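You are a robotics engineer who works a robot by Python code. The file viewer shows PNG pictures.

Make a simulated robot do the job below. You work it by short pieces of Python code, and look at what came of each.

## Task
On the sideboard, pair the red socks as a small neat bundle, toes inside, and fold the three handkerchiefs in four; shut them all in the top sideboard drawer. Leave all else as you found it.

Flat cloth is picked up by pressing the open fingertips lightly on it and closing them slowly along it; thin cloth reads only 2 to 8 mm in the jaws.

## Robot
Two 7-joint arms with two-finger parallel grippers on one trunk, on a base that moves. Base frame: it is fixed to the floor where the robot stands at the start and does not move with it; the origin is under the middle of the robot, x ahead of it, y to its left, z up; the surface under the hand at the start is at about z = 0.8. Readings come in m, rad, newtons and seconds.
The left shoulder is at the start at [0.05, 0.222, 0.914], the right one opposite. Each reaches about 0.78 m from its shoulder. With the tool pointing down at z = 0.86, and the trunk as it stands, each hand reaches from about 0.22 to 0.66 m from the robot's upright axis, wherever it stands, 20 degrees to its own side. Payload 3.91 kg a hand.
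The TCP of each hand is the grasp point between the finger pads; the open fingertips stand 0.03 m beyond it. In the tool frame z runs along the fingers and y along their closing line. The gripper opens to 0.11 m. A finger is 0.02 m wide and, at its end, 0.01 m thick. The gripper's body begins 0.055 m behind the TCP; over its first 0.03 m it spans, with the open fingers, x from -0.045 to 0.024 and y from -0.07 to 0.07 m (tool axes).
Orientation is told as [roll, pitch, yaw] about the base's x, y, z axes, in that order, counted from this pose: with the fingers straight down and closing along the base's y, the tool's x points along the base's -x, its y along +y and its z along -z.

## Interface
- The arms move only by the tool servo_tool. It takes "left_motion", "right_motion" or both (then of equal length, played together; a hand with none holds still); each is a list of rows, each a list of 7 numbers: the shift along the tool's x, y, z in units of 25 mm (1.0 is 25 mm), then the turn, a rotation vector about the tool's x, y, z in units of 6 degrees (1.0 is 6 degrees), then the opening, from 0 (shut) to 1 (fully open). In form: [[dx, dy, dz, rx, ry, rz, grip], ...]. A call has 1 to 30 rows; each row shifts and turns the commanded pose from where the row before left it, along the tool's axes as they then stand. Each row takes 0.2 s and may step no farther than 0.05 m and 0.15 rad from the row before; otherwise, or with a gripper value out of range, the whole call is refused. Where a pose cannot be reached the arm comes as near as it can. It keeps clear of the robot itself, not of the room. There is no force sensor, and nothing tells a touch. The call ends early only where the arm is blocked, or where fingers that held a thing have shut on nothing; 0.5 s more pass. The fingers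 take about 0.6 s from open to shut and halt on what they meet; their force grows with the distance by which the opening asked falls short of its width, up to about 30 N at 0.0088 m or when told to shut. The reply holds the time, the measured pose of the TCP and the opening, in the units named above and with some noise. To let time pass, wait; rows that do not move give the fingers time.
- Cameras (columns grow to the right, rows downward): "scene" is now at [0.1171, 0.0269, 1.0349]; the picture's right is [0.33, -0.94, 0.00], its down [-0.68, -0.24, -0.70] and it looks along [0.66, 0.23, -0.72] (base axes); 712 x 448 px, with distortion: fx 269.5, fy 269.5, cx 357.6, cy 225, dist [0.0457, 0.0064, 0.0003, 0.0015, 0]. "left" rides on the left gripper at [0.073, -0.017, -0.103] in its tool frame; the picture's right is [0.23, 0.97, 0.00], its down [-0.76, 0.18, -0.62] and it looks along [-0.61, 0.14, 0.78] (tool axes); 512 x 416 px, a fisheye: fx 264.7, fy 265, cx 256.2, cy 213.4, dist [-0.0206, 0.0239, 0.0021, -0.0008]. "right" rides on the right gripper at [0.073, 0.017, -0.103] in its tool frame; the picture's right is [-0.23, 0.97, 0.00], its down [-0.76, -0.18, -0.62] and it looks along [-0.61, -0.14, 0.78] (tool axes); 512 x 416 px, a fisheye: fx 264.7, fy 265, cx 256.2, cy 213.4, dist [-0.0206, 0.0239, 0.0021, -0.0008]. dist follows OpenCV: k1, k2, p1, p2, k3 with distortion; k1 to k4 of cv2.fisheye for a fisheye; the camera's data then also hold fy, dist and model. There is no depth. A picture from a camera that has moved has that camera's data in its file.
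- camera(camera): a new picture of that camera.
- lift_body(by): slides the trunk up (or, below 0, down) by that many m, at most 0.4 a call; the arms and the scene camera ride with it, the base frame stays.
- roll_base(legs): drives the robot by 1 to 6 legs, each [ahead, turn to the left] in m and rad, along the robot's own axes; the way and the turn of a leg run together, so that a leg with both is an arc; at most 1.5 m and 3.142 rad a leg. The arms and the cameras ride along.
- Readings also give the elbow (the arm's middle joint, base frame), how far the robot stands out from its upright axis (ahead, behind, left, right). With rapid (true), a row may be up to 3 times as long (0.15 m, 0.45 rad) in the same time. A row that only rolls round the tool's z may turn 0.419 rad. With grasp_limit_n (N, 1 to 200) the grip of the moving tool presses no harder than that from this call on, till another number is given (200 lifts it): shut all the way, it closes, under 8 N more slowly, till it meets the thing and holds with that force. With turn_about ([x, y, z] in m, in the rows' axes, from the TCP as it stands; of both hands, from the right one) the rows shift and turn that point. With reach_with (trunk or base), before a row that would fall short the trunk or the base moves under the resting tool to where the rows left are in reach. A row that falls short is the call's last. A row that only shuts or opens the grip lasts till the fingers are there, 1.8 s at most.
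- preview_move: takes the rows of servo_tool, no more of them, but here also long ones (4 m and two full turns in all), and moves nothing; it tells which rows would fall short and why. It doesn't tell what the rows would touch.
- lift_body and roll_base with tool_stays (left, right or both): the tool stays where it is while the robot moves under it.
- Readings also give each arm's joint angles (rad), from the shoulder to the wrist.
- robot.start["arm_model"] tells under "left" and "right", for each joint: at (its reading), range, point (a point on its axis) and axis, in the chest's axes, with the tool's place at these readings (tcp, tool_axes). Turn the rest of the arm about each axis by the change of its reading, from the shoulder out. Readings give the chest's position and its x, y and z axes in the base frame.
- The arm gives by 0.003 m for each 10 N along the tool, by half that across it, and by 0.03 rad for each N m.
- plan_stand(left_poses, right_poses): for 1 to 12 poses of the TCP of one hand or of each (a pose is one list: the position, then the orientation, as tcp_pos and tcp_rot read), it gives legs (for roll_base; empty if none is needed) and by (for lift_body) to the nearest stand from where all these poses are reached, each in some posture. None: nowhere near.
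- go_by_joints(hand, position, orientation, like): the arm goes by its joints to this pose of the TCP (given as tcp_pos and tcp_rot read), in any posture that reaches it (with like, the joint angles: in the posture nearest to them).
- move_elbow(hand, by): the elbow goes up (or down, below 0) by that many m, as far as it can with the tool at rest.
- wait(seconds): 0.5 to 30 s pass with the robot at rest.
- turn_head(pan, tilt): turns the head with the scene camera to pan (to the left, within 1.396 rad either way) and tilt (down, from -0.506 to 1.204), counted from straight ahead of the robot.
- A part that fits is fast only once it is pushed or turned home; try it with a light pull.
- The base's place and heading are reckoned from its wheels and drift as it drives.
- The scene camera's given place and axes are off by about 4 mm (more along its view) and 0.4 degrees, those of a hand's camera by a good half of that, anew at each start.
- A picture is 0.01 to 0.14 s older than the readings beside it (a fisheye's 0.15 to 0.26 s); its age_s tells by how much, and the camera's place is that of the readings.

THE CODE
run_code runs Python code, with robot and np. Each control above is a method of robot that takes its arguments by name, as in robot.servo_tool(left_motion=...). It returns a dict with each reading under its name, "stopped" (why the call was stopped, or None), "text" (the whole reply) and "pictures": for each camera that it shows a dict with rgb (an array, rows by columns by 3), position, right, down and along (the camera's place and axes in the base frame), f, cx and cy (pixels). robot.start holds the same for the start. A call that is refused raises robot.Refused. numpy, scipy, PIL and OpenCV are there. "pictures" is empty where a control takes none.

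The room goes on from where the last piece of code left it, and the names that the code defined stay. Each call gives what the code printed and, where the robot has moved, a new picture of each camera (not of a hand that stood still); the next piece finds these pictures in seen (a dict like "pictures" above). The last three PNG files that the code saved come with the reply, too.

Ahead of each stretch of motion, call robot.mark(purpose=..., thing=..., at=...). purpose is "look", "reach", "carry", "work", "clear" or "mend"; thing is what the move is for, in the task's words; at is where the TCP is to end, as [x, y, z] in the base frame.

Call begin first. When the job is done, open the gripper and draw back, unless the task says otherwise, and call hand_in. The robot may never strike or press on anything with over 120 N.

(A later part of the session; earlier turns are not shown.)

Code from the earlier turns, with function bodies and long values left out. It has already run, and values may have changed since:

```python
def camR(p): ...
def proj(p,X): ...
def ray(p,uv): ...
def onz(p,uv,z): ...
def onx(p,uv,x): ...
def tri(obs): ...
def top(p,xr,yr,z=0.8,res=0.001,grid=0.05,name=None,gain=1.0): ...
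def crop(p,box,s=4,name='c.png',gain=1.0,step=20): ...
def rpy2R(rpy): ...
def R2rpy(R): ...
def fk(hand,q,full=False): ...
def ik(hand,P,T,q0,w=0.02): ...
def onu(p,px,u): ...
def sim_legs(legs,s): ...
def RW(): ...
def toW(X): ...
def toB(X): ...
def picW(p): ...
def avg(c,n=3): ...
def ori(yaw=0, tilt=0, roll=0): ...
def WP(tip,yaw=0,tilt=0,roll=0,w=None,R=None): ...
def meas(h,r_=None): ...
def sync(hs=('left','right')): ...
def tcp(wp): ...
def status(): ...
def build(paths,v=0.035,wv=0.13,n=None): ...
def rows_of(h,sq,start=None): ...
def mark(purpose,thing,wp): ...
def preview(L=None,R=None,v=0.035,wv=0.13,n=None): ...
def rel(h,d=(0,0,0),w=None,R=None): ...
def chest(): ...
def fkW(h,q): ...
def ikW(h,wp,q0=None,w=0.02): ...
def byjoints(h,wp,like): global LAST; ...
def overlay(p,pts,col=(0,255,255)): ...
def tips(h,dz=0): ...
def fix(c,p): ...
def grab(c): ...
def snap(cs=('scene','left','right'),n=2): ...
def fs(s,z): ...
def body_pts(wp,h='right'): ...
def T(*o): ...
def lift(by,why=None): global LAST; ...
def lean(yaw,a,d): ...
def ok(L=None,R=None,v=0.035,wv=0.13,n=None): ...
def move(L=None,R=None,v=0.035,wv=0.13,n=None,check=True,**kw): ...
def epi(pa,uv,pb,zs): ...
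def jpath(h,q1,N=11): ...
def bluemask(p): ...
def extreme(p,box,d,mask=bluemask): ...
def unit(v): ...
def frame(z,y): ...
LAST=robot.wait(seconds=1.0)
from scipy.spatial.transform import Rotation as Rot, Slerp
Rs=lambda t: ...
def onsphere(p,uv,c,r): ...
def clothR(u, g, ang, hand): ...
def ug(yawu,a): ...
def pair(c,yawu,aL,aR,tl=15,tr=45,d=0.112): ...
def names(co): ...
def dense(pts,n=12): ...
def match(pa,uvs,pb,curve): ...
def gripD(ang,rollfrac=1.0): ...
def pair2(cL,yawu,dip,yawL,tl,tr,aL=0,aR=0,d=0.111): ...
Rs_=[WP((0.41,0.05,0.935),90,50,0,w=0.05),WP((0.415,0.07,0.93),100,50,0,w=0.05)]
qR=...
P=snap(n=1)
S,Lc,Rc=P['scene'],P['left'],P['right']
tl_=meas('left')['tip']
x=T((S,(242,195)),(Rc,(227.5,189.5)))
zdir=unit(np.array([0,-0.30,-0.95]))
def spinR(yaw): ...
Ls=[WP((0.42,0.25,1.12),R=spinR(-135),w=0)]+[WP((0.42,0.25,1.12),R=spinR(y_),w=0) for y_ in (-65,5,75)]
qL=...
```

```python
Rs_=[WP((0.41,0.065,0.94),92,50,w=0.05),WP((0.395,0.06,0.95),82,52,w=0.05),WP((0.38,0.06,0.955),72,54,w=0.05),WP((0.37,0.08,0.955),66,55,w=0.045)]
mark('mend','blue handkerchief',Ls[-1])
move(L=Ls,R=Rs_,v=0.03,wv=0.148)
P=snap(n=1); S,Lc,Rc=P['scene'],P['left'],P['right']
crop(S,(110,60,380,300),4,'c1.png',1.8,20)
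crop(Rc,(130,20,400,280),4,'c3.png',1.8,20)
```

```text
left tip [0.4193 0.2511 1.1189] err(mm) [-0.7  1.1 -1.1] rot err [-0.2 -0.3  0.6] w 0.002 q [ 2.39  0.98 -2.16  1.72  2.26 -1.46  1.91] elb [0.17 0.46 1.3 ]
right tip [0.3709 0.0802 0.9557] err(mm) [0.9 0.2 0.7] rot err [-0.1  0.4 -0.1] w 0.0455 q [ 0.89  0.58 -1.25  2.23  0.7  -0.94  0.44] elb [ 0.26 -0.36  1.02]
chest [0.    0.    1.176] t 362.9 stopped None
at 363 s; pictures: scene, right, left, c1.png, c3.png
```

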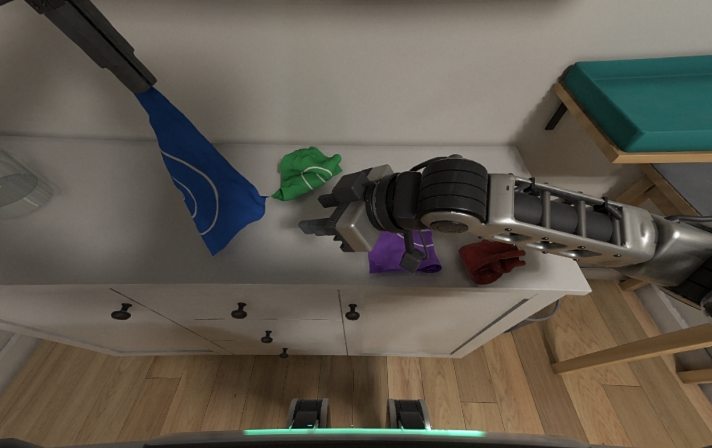

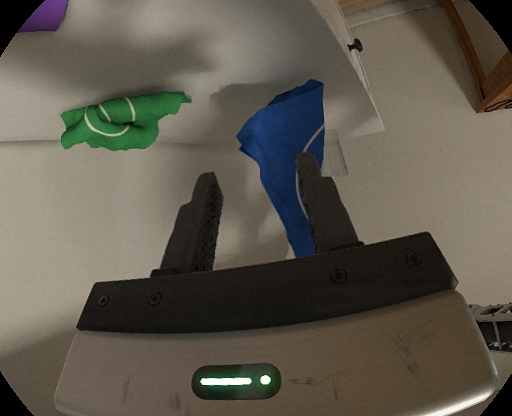

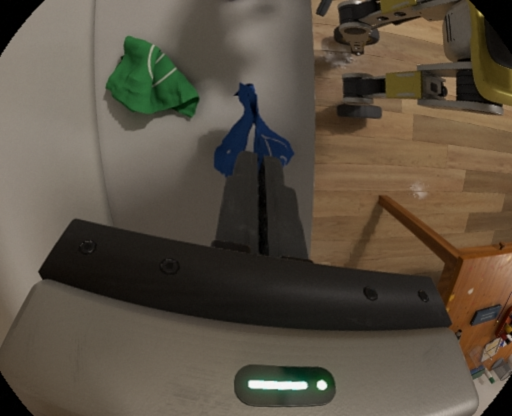

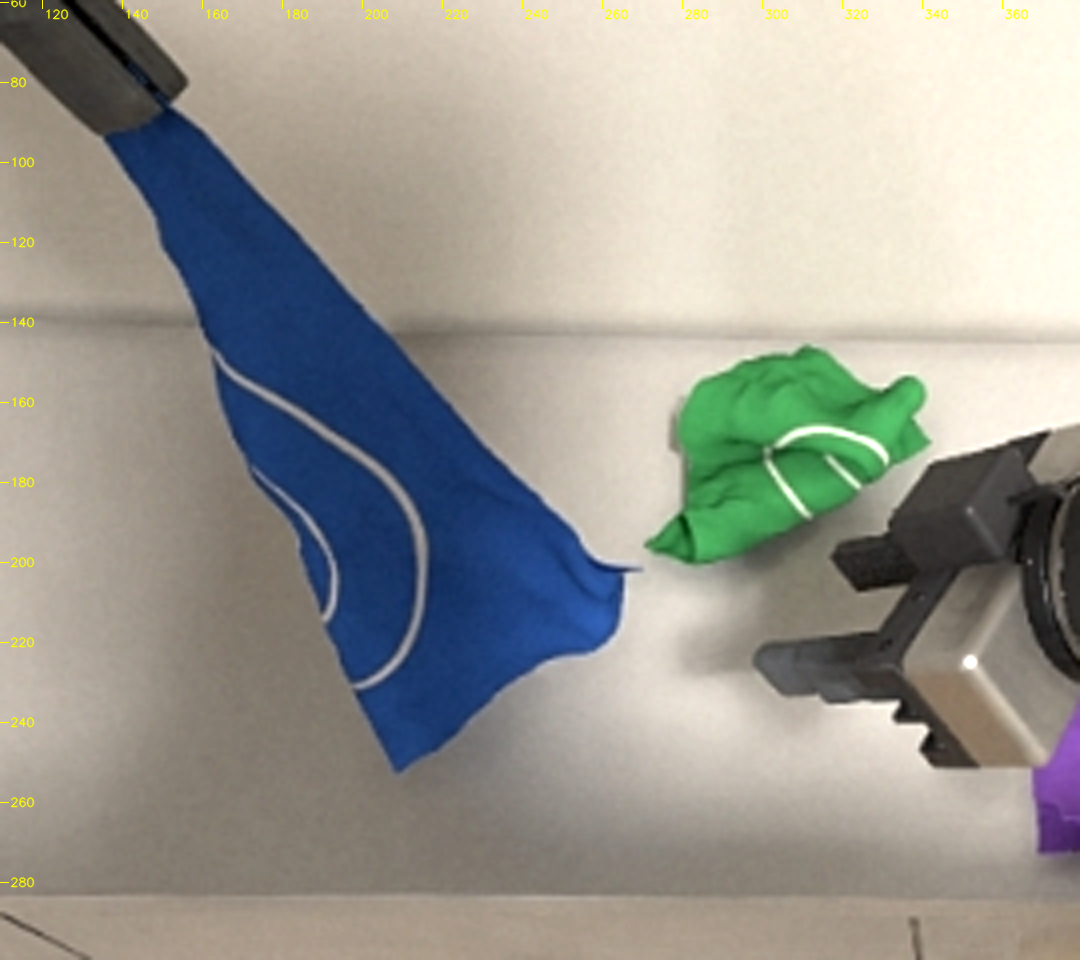

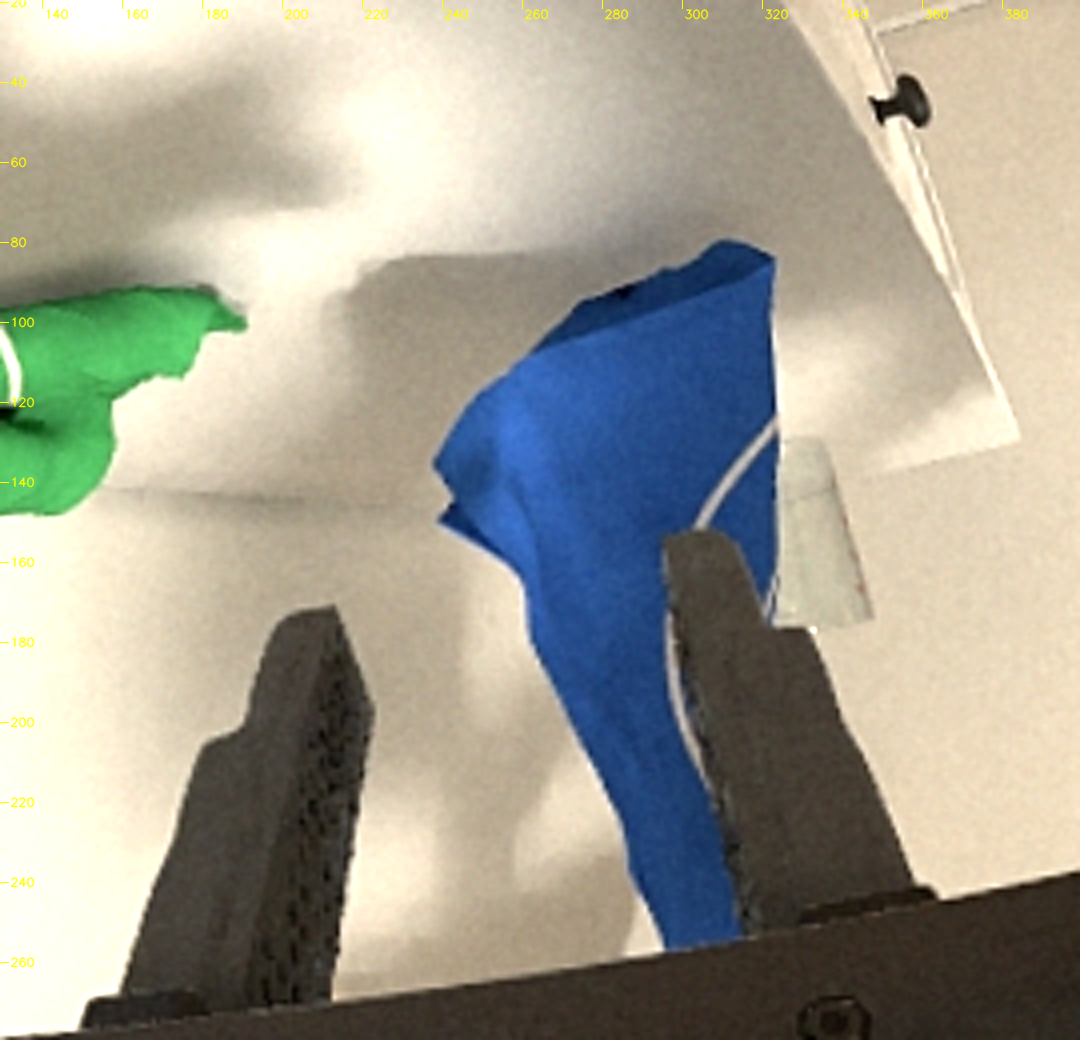

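```python
P=snap(n=1); S,Lc,Rc=P['scene'],P['left'],P['right']
crop(Lc,(205,70,305,190),8,'c2.png',2.5,10)
crop(S,(225,170,285,240),13,'c1.png',2.0,10)
crop(Rc,(225,95,295,185),11,'c3.png',2.0,10)
```

```text
at 364 s; pictures: c2.png, c1.png, c3.png
```

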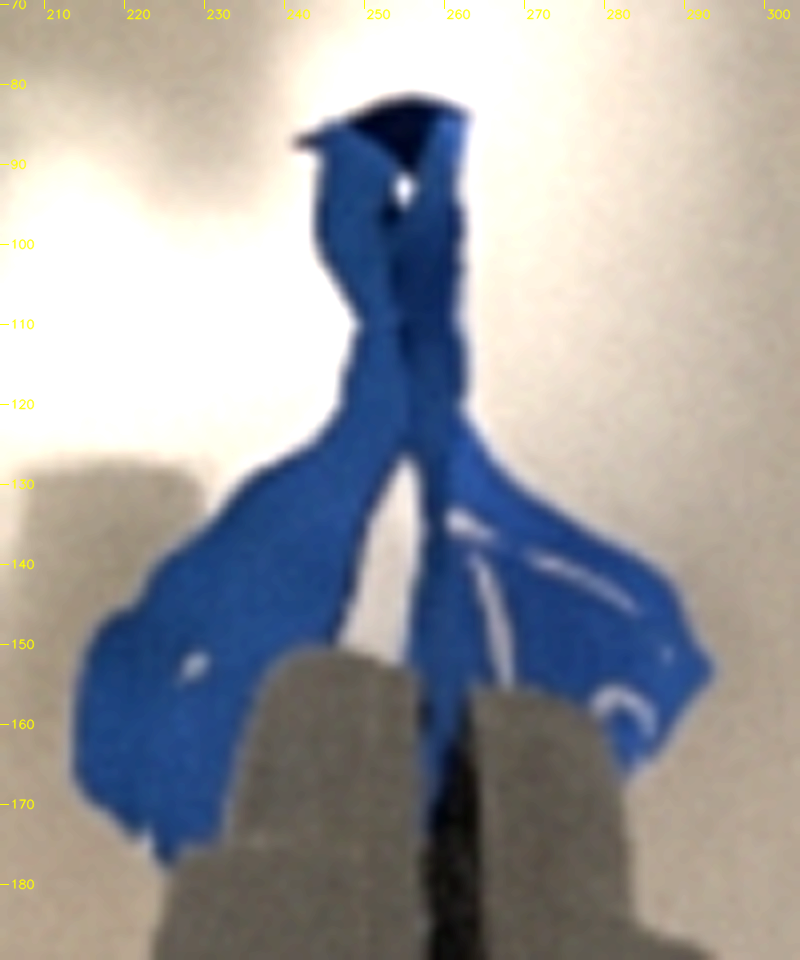

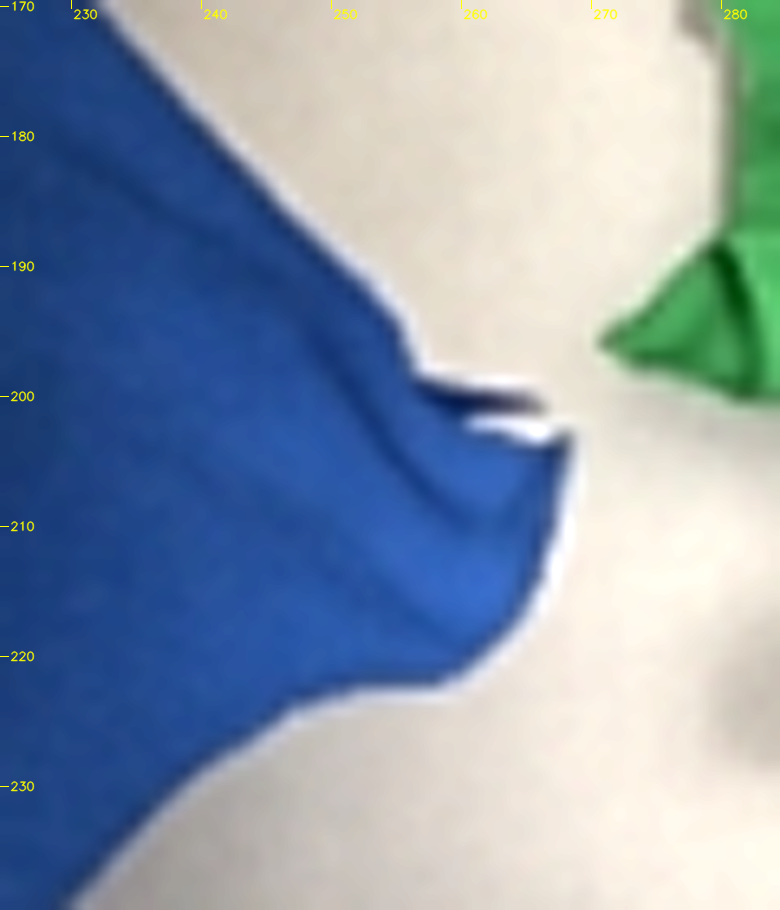

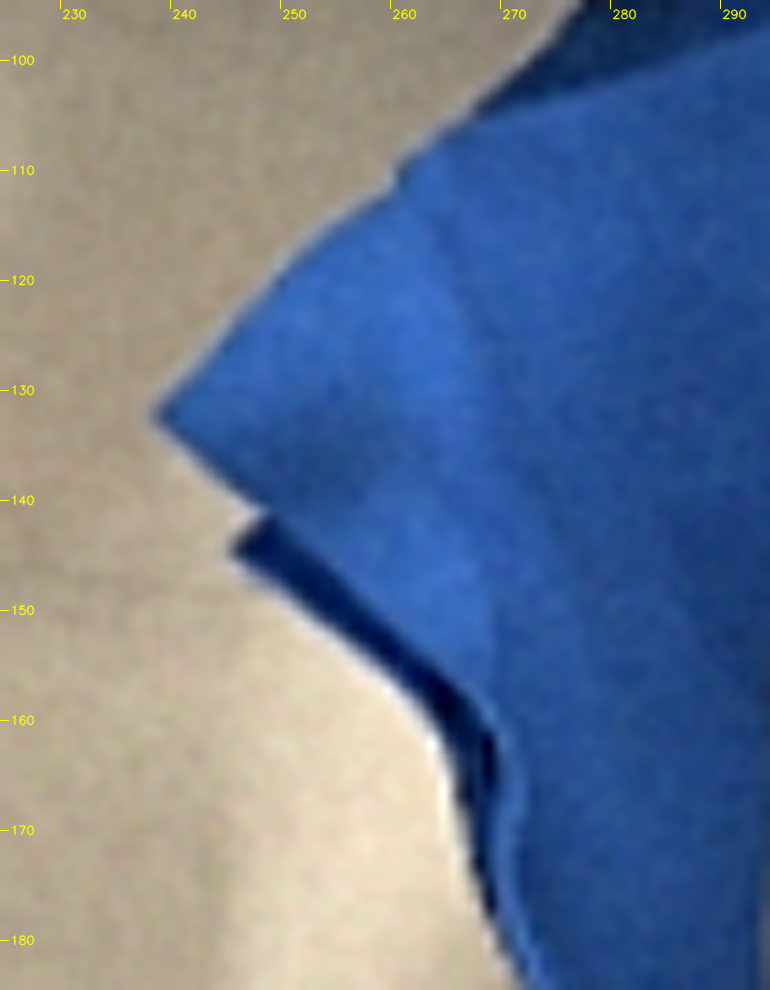

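```python
robot.wait(seconds=1.5)
P=snap(n=1); S,Lc,Rc=P['scene'],P['left'],P['right']
crop(Lc,(215,65,295,145),11,'c2.png',2.5,10)
crop(S,(225,170,285,240),13,'c1.png',2.0,10)
crop(Rc,(225,95,295,185),11,'c3.png',2.0,10)
```

```text
at 366 s; pictures: scene, c2.png, c1.png, c3.png
```

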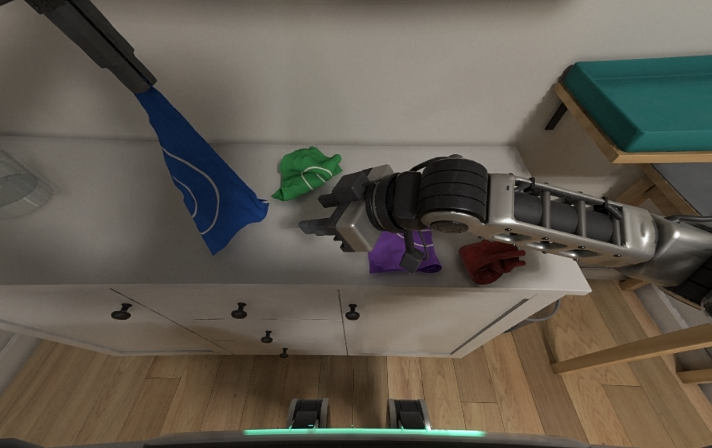

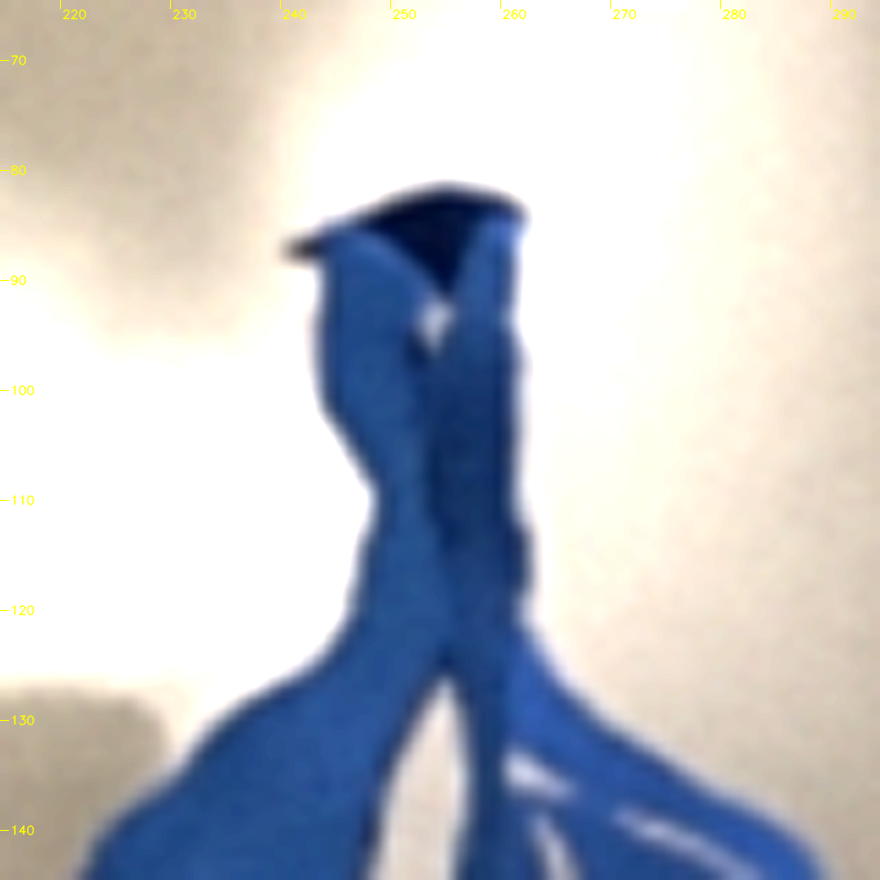

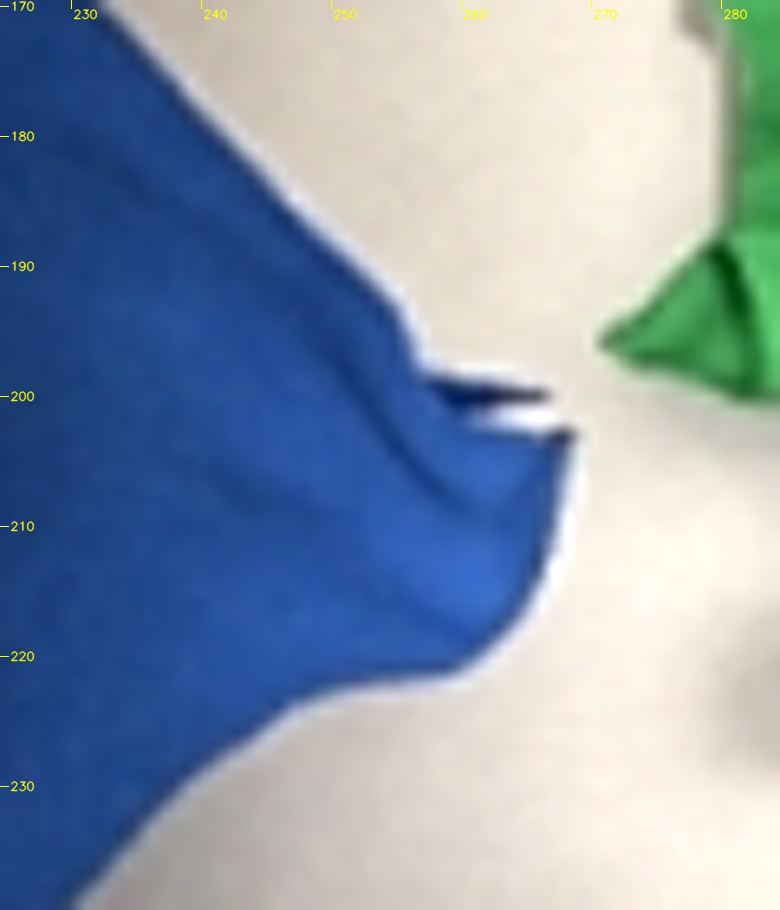

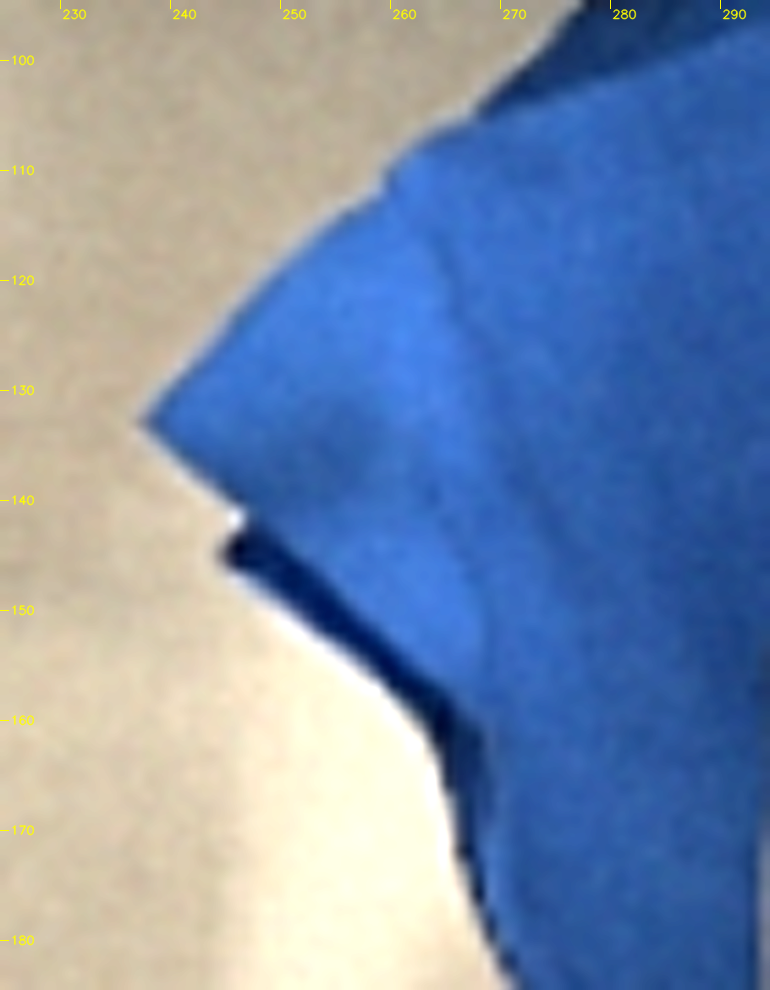

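```python
tl_=meas('left')['tip']
print('c4 tip'); c4=T((S,(269,202.5)),(Rc,(237,133)),(Lc,(240,87))); T((Rc,(237,133)),(Lc,(240,87))); print(np.linalg.norm(c4-tl_))
print('c2 tip'); c2=T((S,(267,200)),(Rc,(244,145)),(Lc,(245,85.5))); T((Rc,(244,145)),(Lc,(245,85.5))); print(np.linalg.norm(c2-tl_))
lo=[(268,208),(266,215),(262,220),(257,221.5),(249,222.5),(240,229)]
for u_,row in zip(lo,match(S,lo,Rc,[(237,133),(250,119),(259,111),(268,105),(295,97),(322,86)])): print('lower edge',u_,[x.round(4) for x,_,_ in row])
up=[(265,203),(260,202),(257,198),(255,192),(247,185)]
for u_,row in zip(up,match(S,up,Rc,[(237,133),(247,141),(267,158),(269,170),(272,185),(285,222)])): print('upper edge',u_,[x.round(4) for x,_,_ in row])
print('c4 bend', T((Lc,(262,84)),(Rc,(264,150))), T((Lc,(255,81)),(Rc,(255,135))))
print('c2 outer', T((Lc,(243,99)),(Rc,(264,163))))
```

```text
c4 tip
[0.4426 0.1782 0.8951] [0.001  0.001  0.0009]
[0.4429 0.1788 0.8956] [0.0007 0.0007]
0.23654704704888635
c2 tip
[0.4356 0.1771 0.9102] [0.0016 0.0009 0.0012]
[0.4359 0.1783 0.9109] [0.0002 0.0002]
0.22202500740062148
lower edge (268, 208) [array([0.4317, 0.178 , 0.891 ])]
lower edge (266, 215) [array([0.4207, 0.1814, 0.8836])]
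lower edge (262, 220) [array([0.4141, 0.1894, 0.8766])]
lower edge (257, 221.5) [array([0.4145, 0.2006, 0.8709])]
lower edge (249, 222.5) [array([0.4182, 0.2195, 0.8621])]
lower edge (240, 229) [array([0.4063, 0.2354, 0.8567])]
upper edge (265, 203) [array([0.4186, 0.1724, 0.921 ]), array([0.4068, 0.1658, 0.9351])]
upper edge (260, 202) [array([0.4139, 0.1776, 0.9291]), array([0.4121, 0.1766, 0.9312])]
upper edge (257, 198) [array([0.4586, 0.206 , 0.8879]), array([0.4144, 0.1799, 0.9388])]
upper edge (255, 192) [array([0.4138, 0.1783, 0.9544])]
upper edge (247, 185) [array([0.4168, 0.1878, 0.9672])]
[0.4138 0.1782 0.9223] [0.0004 0.0004]
[0.4205 0.173  0.906 ] [0.0022 0.0022]
c4 bend [0.41381106 0.17815591 0.92231058] [0.42052268 0.17295128 0.90597478]
[0.4339 0.2003 0.9315] [0.0041 0.0041]
c2 outer [0.43390687 0.20026488 0.93148517]
at 366 s; pictures: none, as the robot has not moved
```

```python
Ls=[WP((0.42,0.25,1.12),R=spinR(20),w=0)]
Rs_=[WP((0.395,0.095,0.935),104,58,w=0.04)]
mark('mend','blue handkerchief',Rs_[-1])
move(L=Ls,R=Rs_,v=0.03,wv=0.11)
robot.wait(seconds=1.0)
P=snap(n=1); S,Lc,Rc=P['scene'],P['left'],P['right']
crop(Lc,(185,45,325,185),7,'c2.png',2.5,10)
crop(S,(190,170,310,280),8,'c1.png',2.0,10)
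crop(Rc,(190,70,340,220),6,'c3.png',2.0,10)
```

```text
left tip [0.4192 0.2517 1.119 ] err(mm) [-0.8  1.7 -1. ] rot err [-0.  -0.1  0.6] w 0.002 q [ 2.28  1.01 -2.    1.71  2.2  -1.52  1.  ] elb [0.18 0.47 1.28]
right tip [0.3955 0.0955 0.9357] err(mm) [0.5 0.5 0.7] rot err [0.1 0.3 0.1] w 0.0396 q [ 1.03  0.47 -1.25  1.65  1.87 -0.93 -0.96] elb [ 0.3  -0.33  1.04]
chest [ 0.    -0.     1.175] t 368.1 stopped None
at 369 s; pictures: scene, right, left, c2.png, c1.png, c3.png
```

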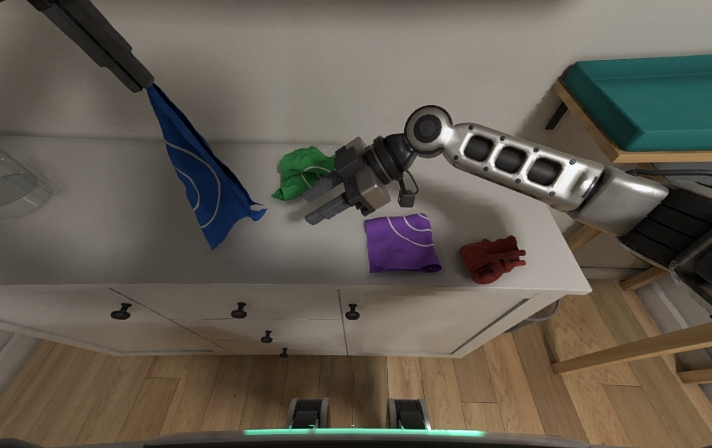

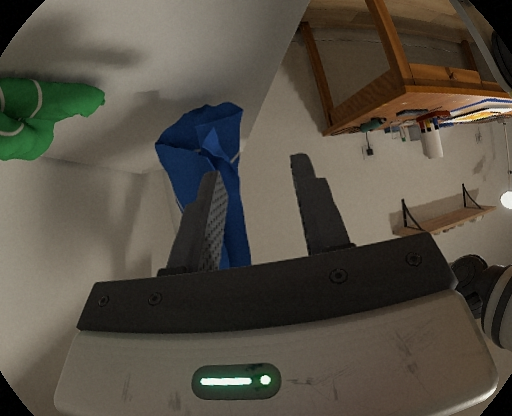

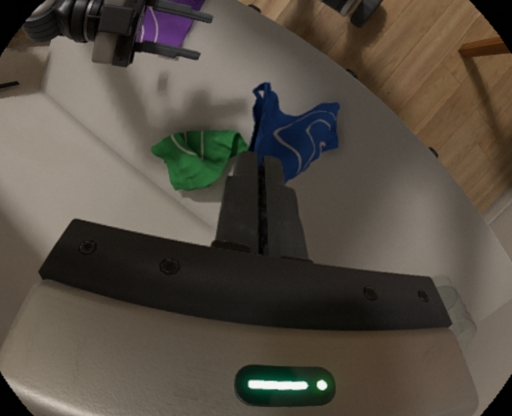

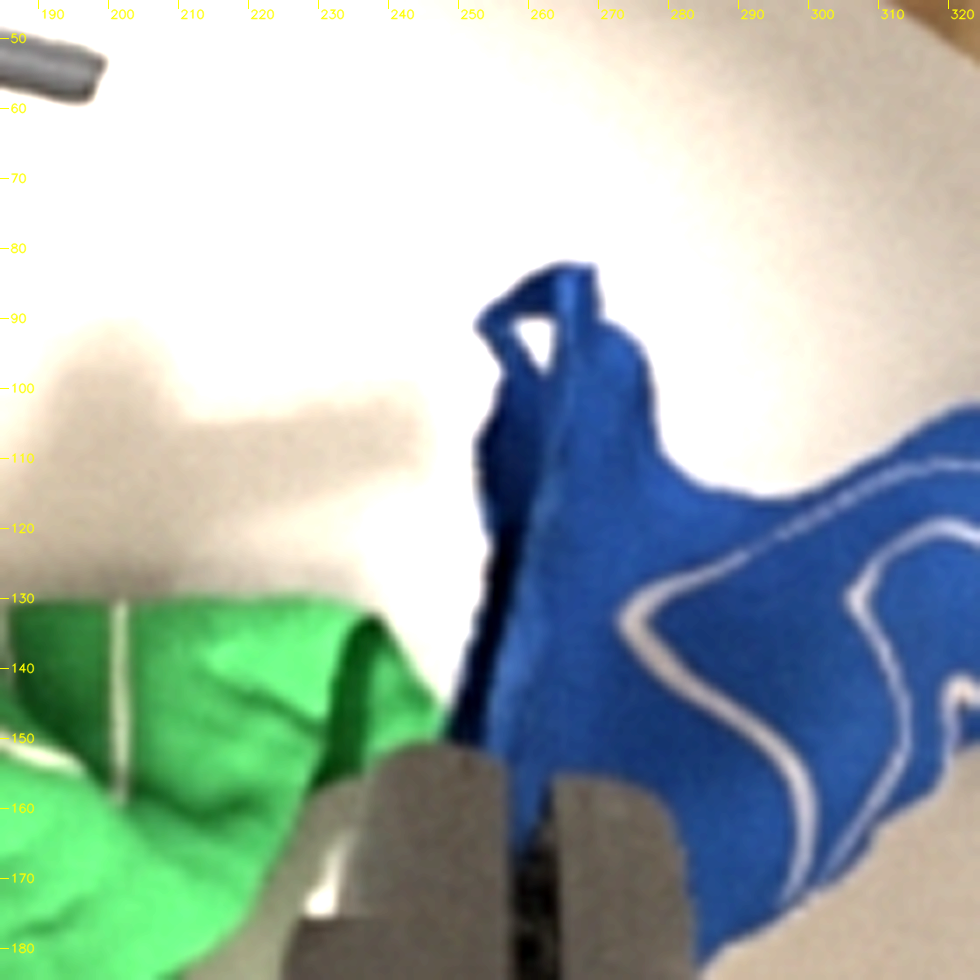

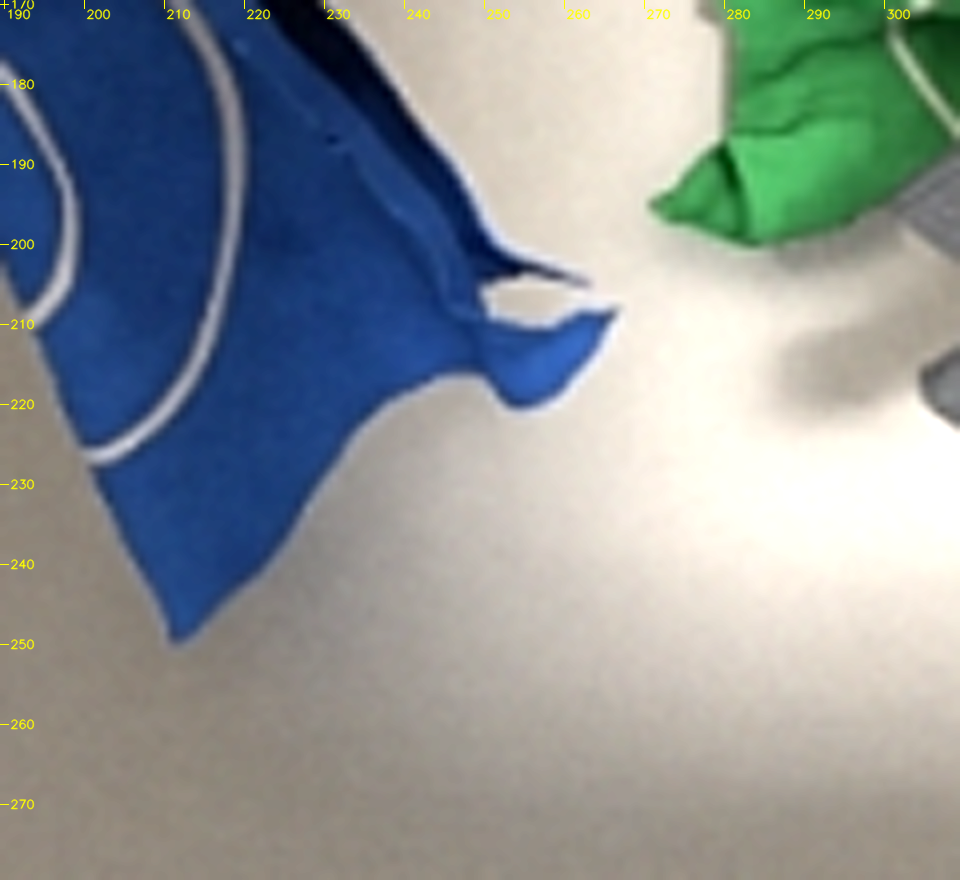

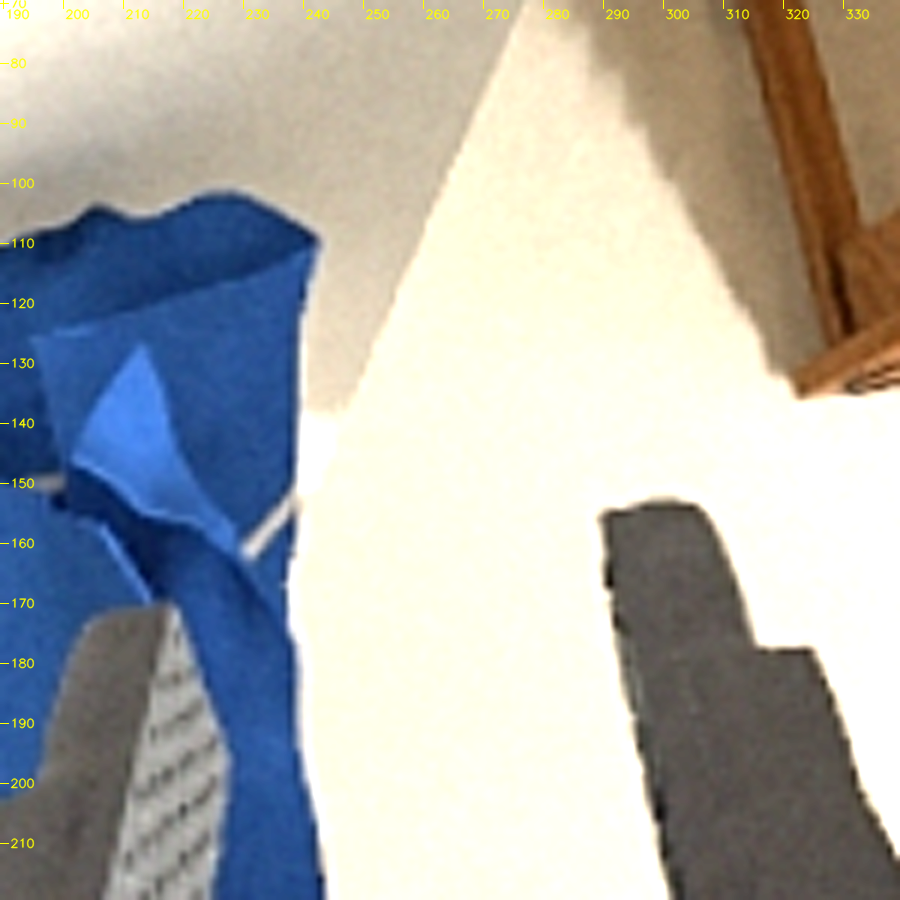

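```python
print('c4'); c4=T((S,(266.5,208)),(Rc,(201.5,145.5)),(Lc,(252,91)))
print('c2'); c2=T((S,(263.5,205)),(Rc,(206,157)))
print(proj(Lc,[c4,c2]).round(1))
lo=[(264,212),(260,217.5),(255,220.5),(250,216.5),(243,216.5)]
for u_,row in zip(lo,match(S,lo,Rc,[(201.5,145.5),(207,134),(213,126),(195,126)])): print('lower edge',u_,[x.round(4) for x,_,_ in row])
up=[(261,208.5),(256,210.5),(251,209.5),(249,203),(244,194)]
for u_,row in zip(up,match(S,up,Rc,[(201.5,145.5),(212,154),(222,157),(229,162),(236,175),(238,200)])): print('upper edge',u_,[x.round(4) for x,_,_ in row])
up=[(258,203),(252,200),(248,192)]
for u_,row in zip(up,match(S,up,Rc,[(206,157),(215,171),(225,200)])): print('c2 upper edge',u_,[x.round(4) for x,_,_ in row])
print(T((Lc,(269,82.5)),(Rc,(228,161))),T((Lc,(275,94)),(Rc,(213,126))))
```

```text
c4
[0.427  0.1789 0.8962] [0.0008 0.0005 0.0006]
c2
[0.4247 0.1799 0.9074] [0.0003 0.0003]
[[251.8  90.6]
 [251.1  90. ]]
lower edge (264, 212) [array([0.4224, 0.1836, 0.8893])]
lower edge (260, 217.5) [array([0.4162, 0.1922, 0.8802]), array([0.4193, 0.1942, 0.8761])]
lower edge (255, 220.5) [array([0.4131, 0.2025, 0.8747])]
lower edge (250, 216.5) [array([0.4196, 0.2123, 0.8783]), array([0.4273, 0.2176, 0.8681])]
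lower edge (243, 216.5) [array([0.421 , 0.2266, 0.876 ]), array([0.4302, 0.2332, 0.8639])]
upper edge (261, 208.5) [array([0.4163, 0.1826, 0.9071]), array([0.405 , 0.1758, 0.9212])]
upper edge (256, 210.5) [array([0.4051, 0.1862, 0.9152])]
upper edge (251, 209.5) [array([0.415 , 0.2006, 0.9053]), array([0.4045, 0.1937, 0.9184])]
upper edge (249, 203) [array([0.4026, 0.1902, 0.9381])]
upper edge (244, 194) [array([0.4075, 0.194 , 0.9547])]
c2 upper edge (258, 203) [array([0.4221, 0.1868, 0.9152])]
c2 upper edge (252, 200) [array([0.4198, 0.1934, 0.9258])]
c2 upper edge (248, 192) [array([0.4167, 0.1917, 0.9496])]
[0.4037 0.1949 0.9133] [0.0022 0.0022]
[0.4143 0.2052 0.8744] [0.0009 0.0009]
[0.40367672 0.19492336 0.91325372] [0.41425792 0.20523372 0.87437491]
at 369 s; pictures: none, as the robot has not moved
```

```python
Rg=ori(96,75); tp=np.array([0.4225,0.206,0.917])
mark('reach','blue handkerchief',WP(tp,R=Rg))
move(R=[WP(tp-0.042*Rg[:,2],R=Rg,w=0.017)],v=0.025,wv=0.1)
P=snap(n=1); S,Lc,Rc=P['scene'],P['left'],P['right']
crop(Lc,(195,45,315,165),8,'c2.png',2.0,10)
crop(S,(215,170,315,250),9,'c1.png',2.0,10)
crop(Rc,(205,95,305,215),8,'c3.png',2.0,10)
print(proj(Rc,[c2,c4,tp,tp+0.008*Rg[:,1],tp+0.018*Rg[:,1]]).round(1))
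```

```text
left tip [0.4192 0.2517 1.1189] err(mm) [-0.8  1.7 -1.1] rot err [-0.  -0.1  0.3] w 0.002 q [ 2.28  1.01 -2.    1.71  2.2  -1.52  0.99] elb [0.18 0.47 1.28]
right tip [0.4273 0.1663 0.9276] err(mm) [ 0.6  0.6 -0.3] rot err [-0.2  0.4 -0.1] w 0.0166 q [ 0.84  0.27 -1.14  1.41  1.98 -0.74 -1.2 ] elb [ 0.28 -0.28  0.99]
chest [0.    0.    1.175] t 370.4 stopped None
[[251.3 137.5]
 [243.2 120.7]
 [256.6 145.9]
 [267.6 143.5]
 [281.5 140.7]]
at 370 s; pictures: scene, right, c2.png, c1.png, c3.png
```

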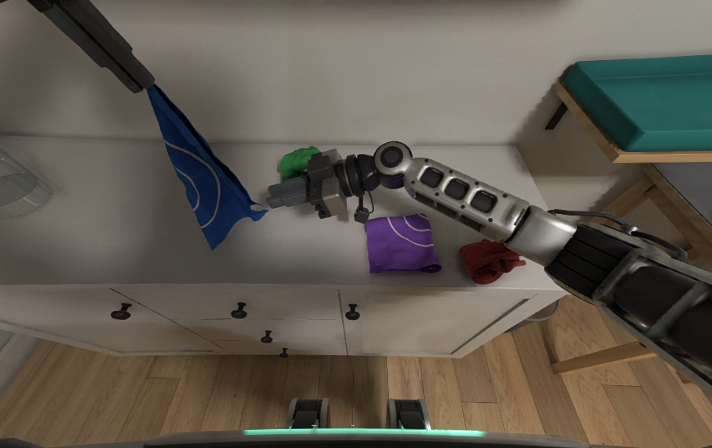

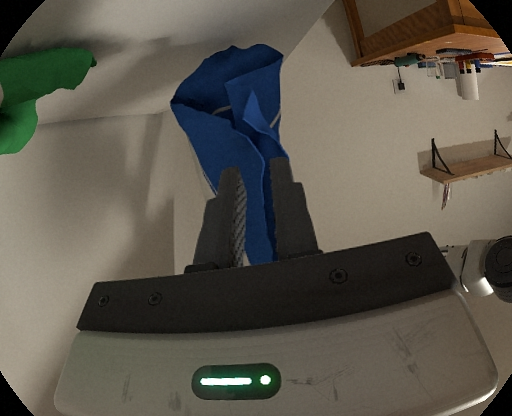

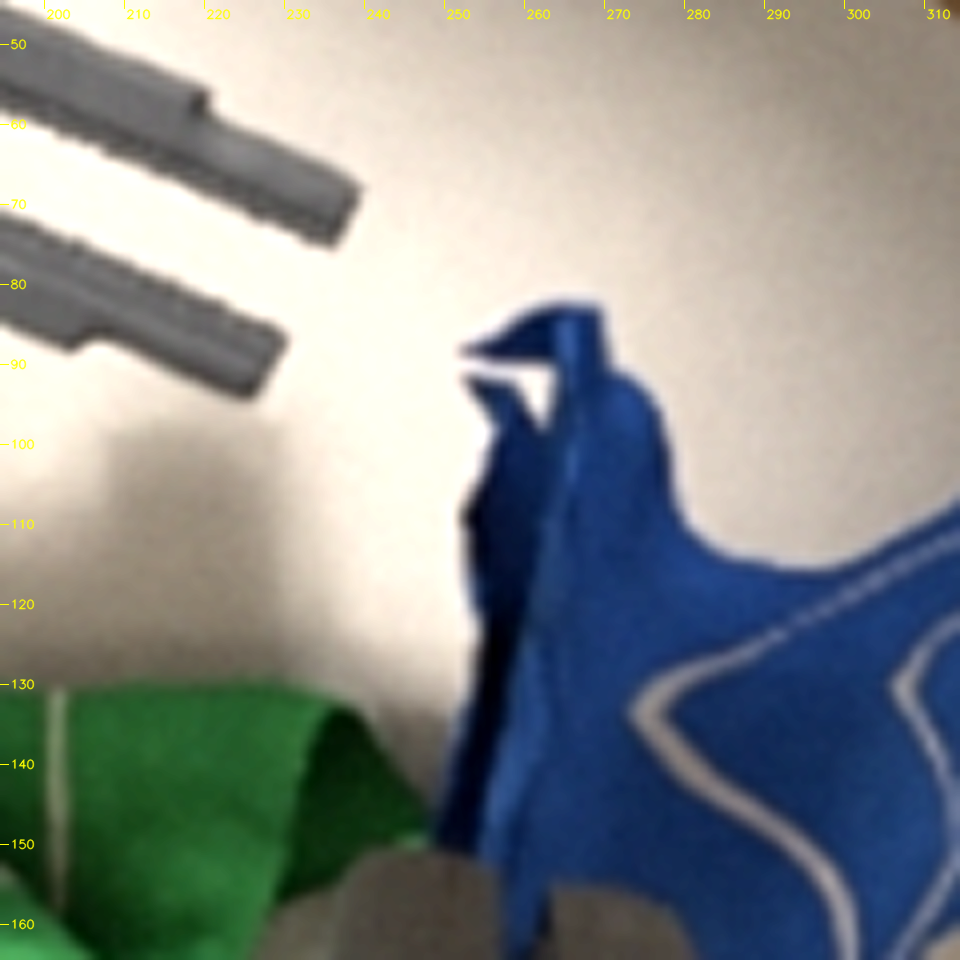

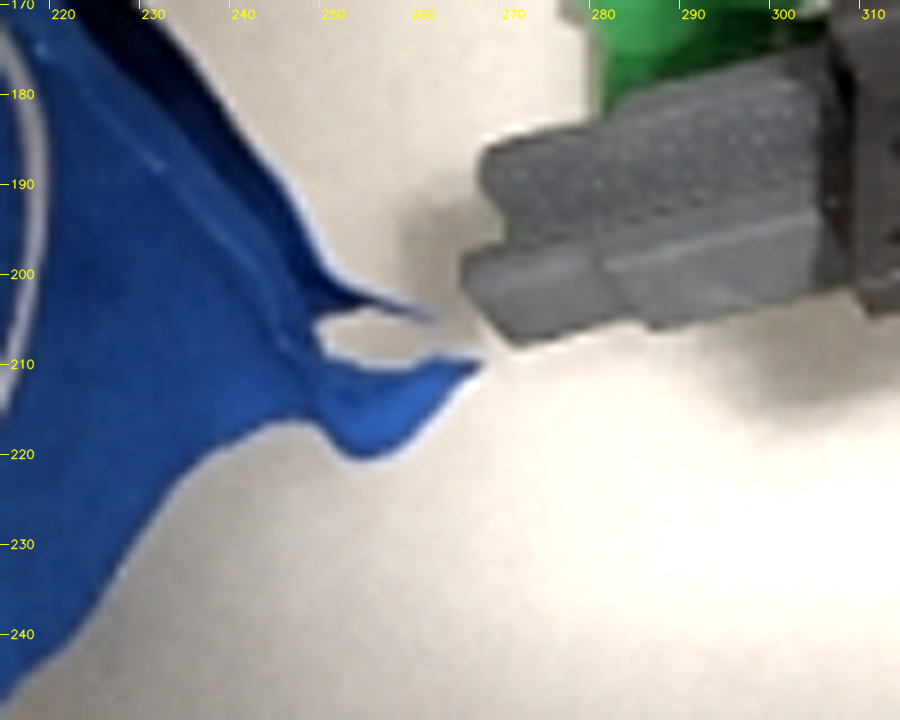

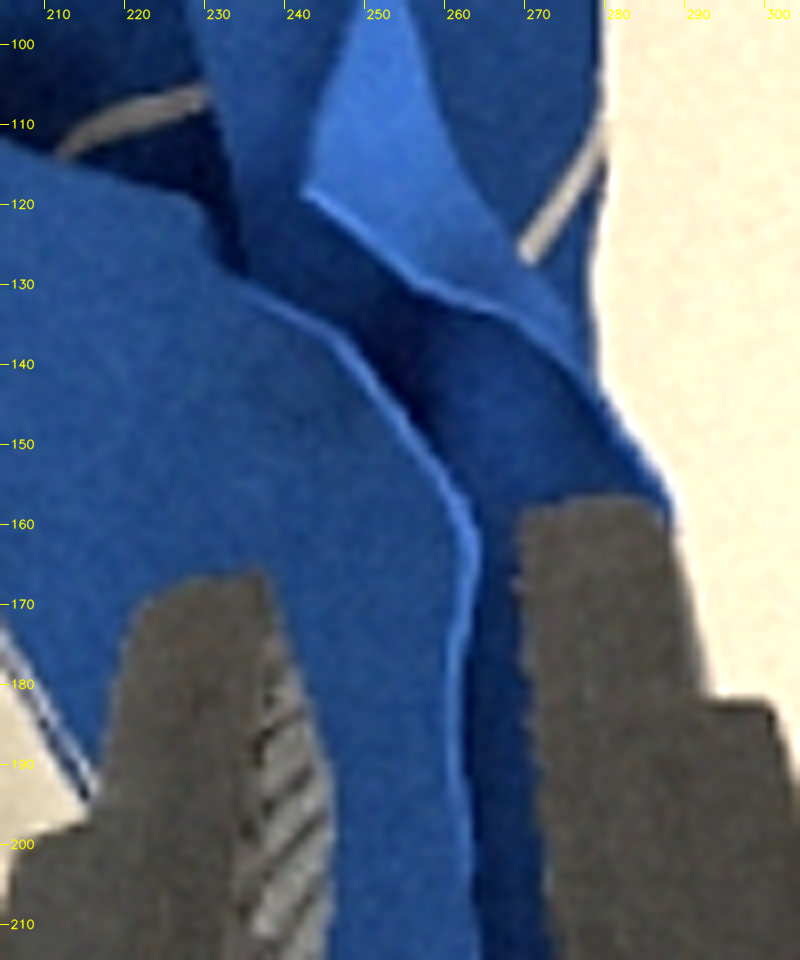

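```python
e_=T((Rc,(262,160)),(S,(250,200))); t_=T((Rc,(246,137)),(Lc,(252,91.5)))
Rg=ori(80,72); e0=np.array([0.4208,0.192,0.9205]); tp=e0+0.016*Rg[:,2]-0.004*Rg[:,1]
print(tp,Rg[:,1])
move(R=[WP(tp-0.02*Rg[:,2],R=Rg,w=0.017),WP(tp,R=Rg,w=0.017)],v=0.015,wv=0.1,quiet=True)
move(R=[WP(tp,R=Rg,w=0.0)])
P=snap(n=1); S,Lc,Rc=P['scene'],P['left'],P['right']
crop(Lc,(195,45,315,165),8,'c2.png',2.0,10)
crop(S,(205,170,305,250),9,'c1.png',2.0,10)
crop(Rc,(185,75,325,215),6,'c3.png',2.0,10)
```

```text
[0.4208 0.1974 0.9258] [0.0006 0.0006]
[0.4268 0.1819 0.9064] [0.001 0.001]
[0.42738162 0.20629113 0.91555573] [-0.98480775  0.17364818  0.        ]
left tip [0.4192 0.2517 1.119 ] err(mm) [-0.8  1.7 -1. ] rot err [-0.  -0.1  0.3] w 0.002 q [ 2.28  1.01 -2.    1.71  2.2  -1.52  0.99] elb [0.18 0.47 1.28]
right tip [0.4285 0.2064 0.9158] err(mm) [1.1 0.1 0.2] rot err [-0.1  0.1  0.1] w 0.0 q [ 0.97  0.26 -1.46  1.55  1.35 -0.27 -0.38] elb [ 0.3  -0.27  1.01]
chest [ 0.    -0.     1.176] t 372.5 stopped None
at 373 s; pictures: scene, right, c2.png, c1.png, c3.png
```

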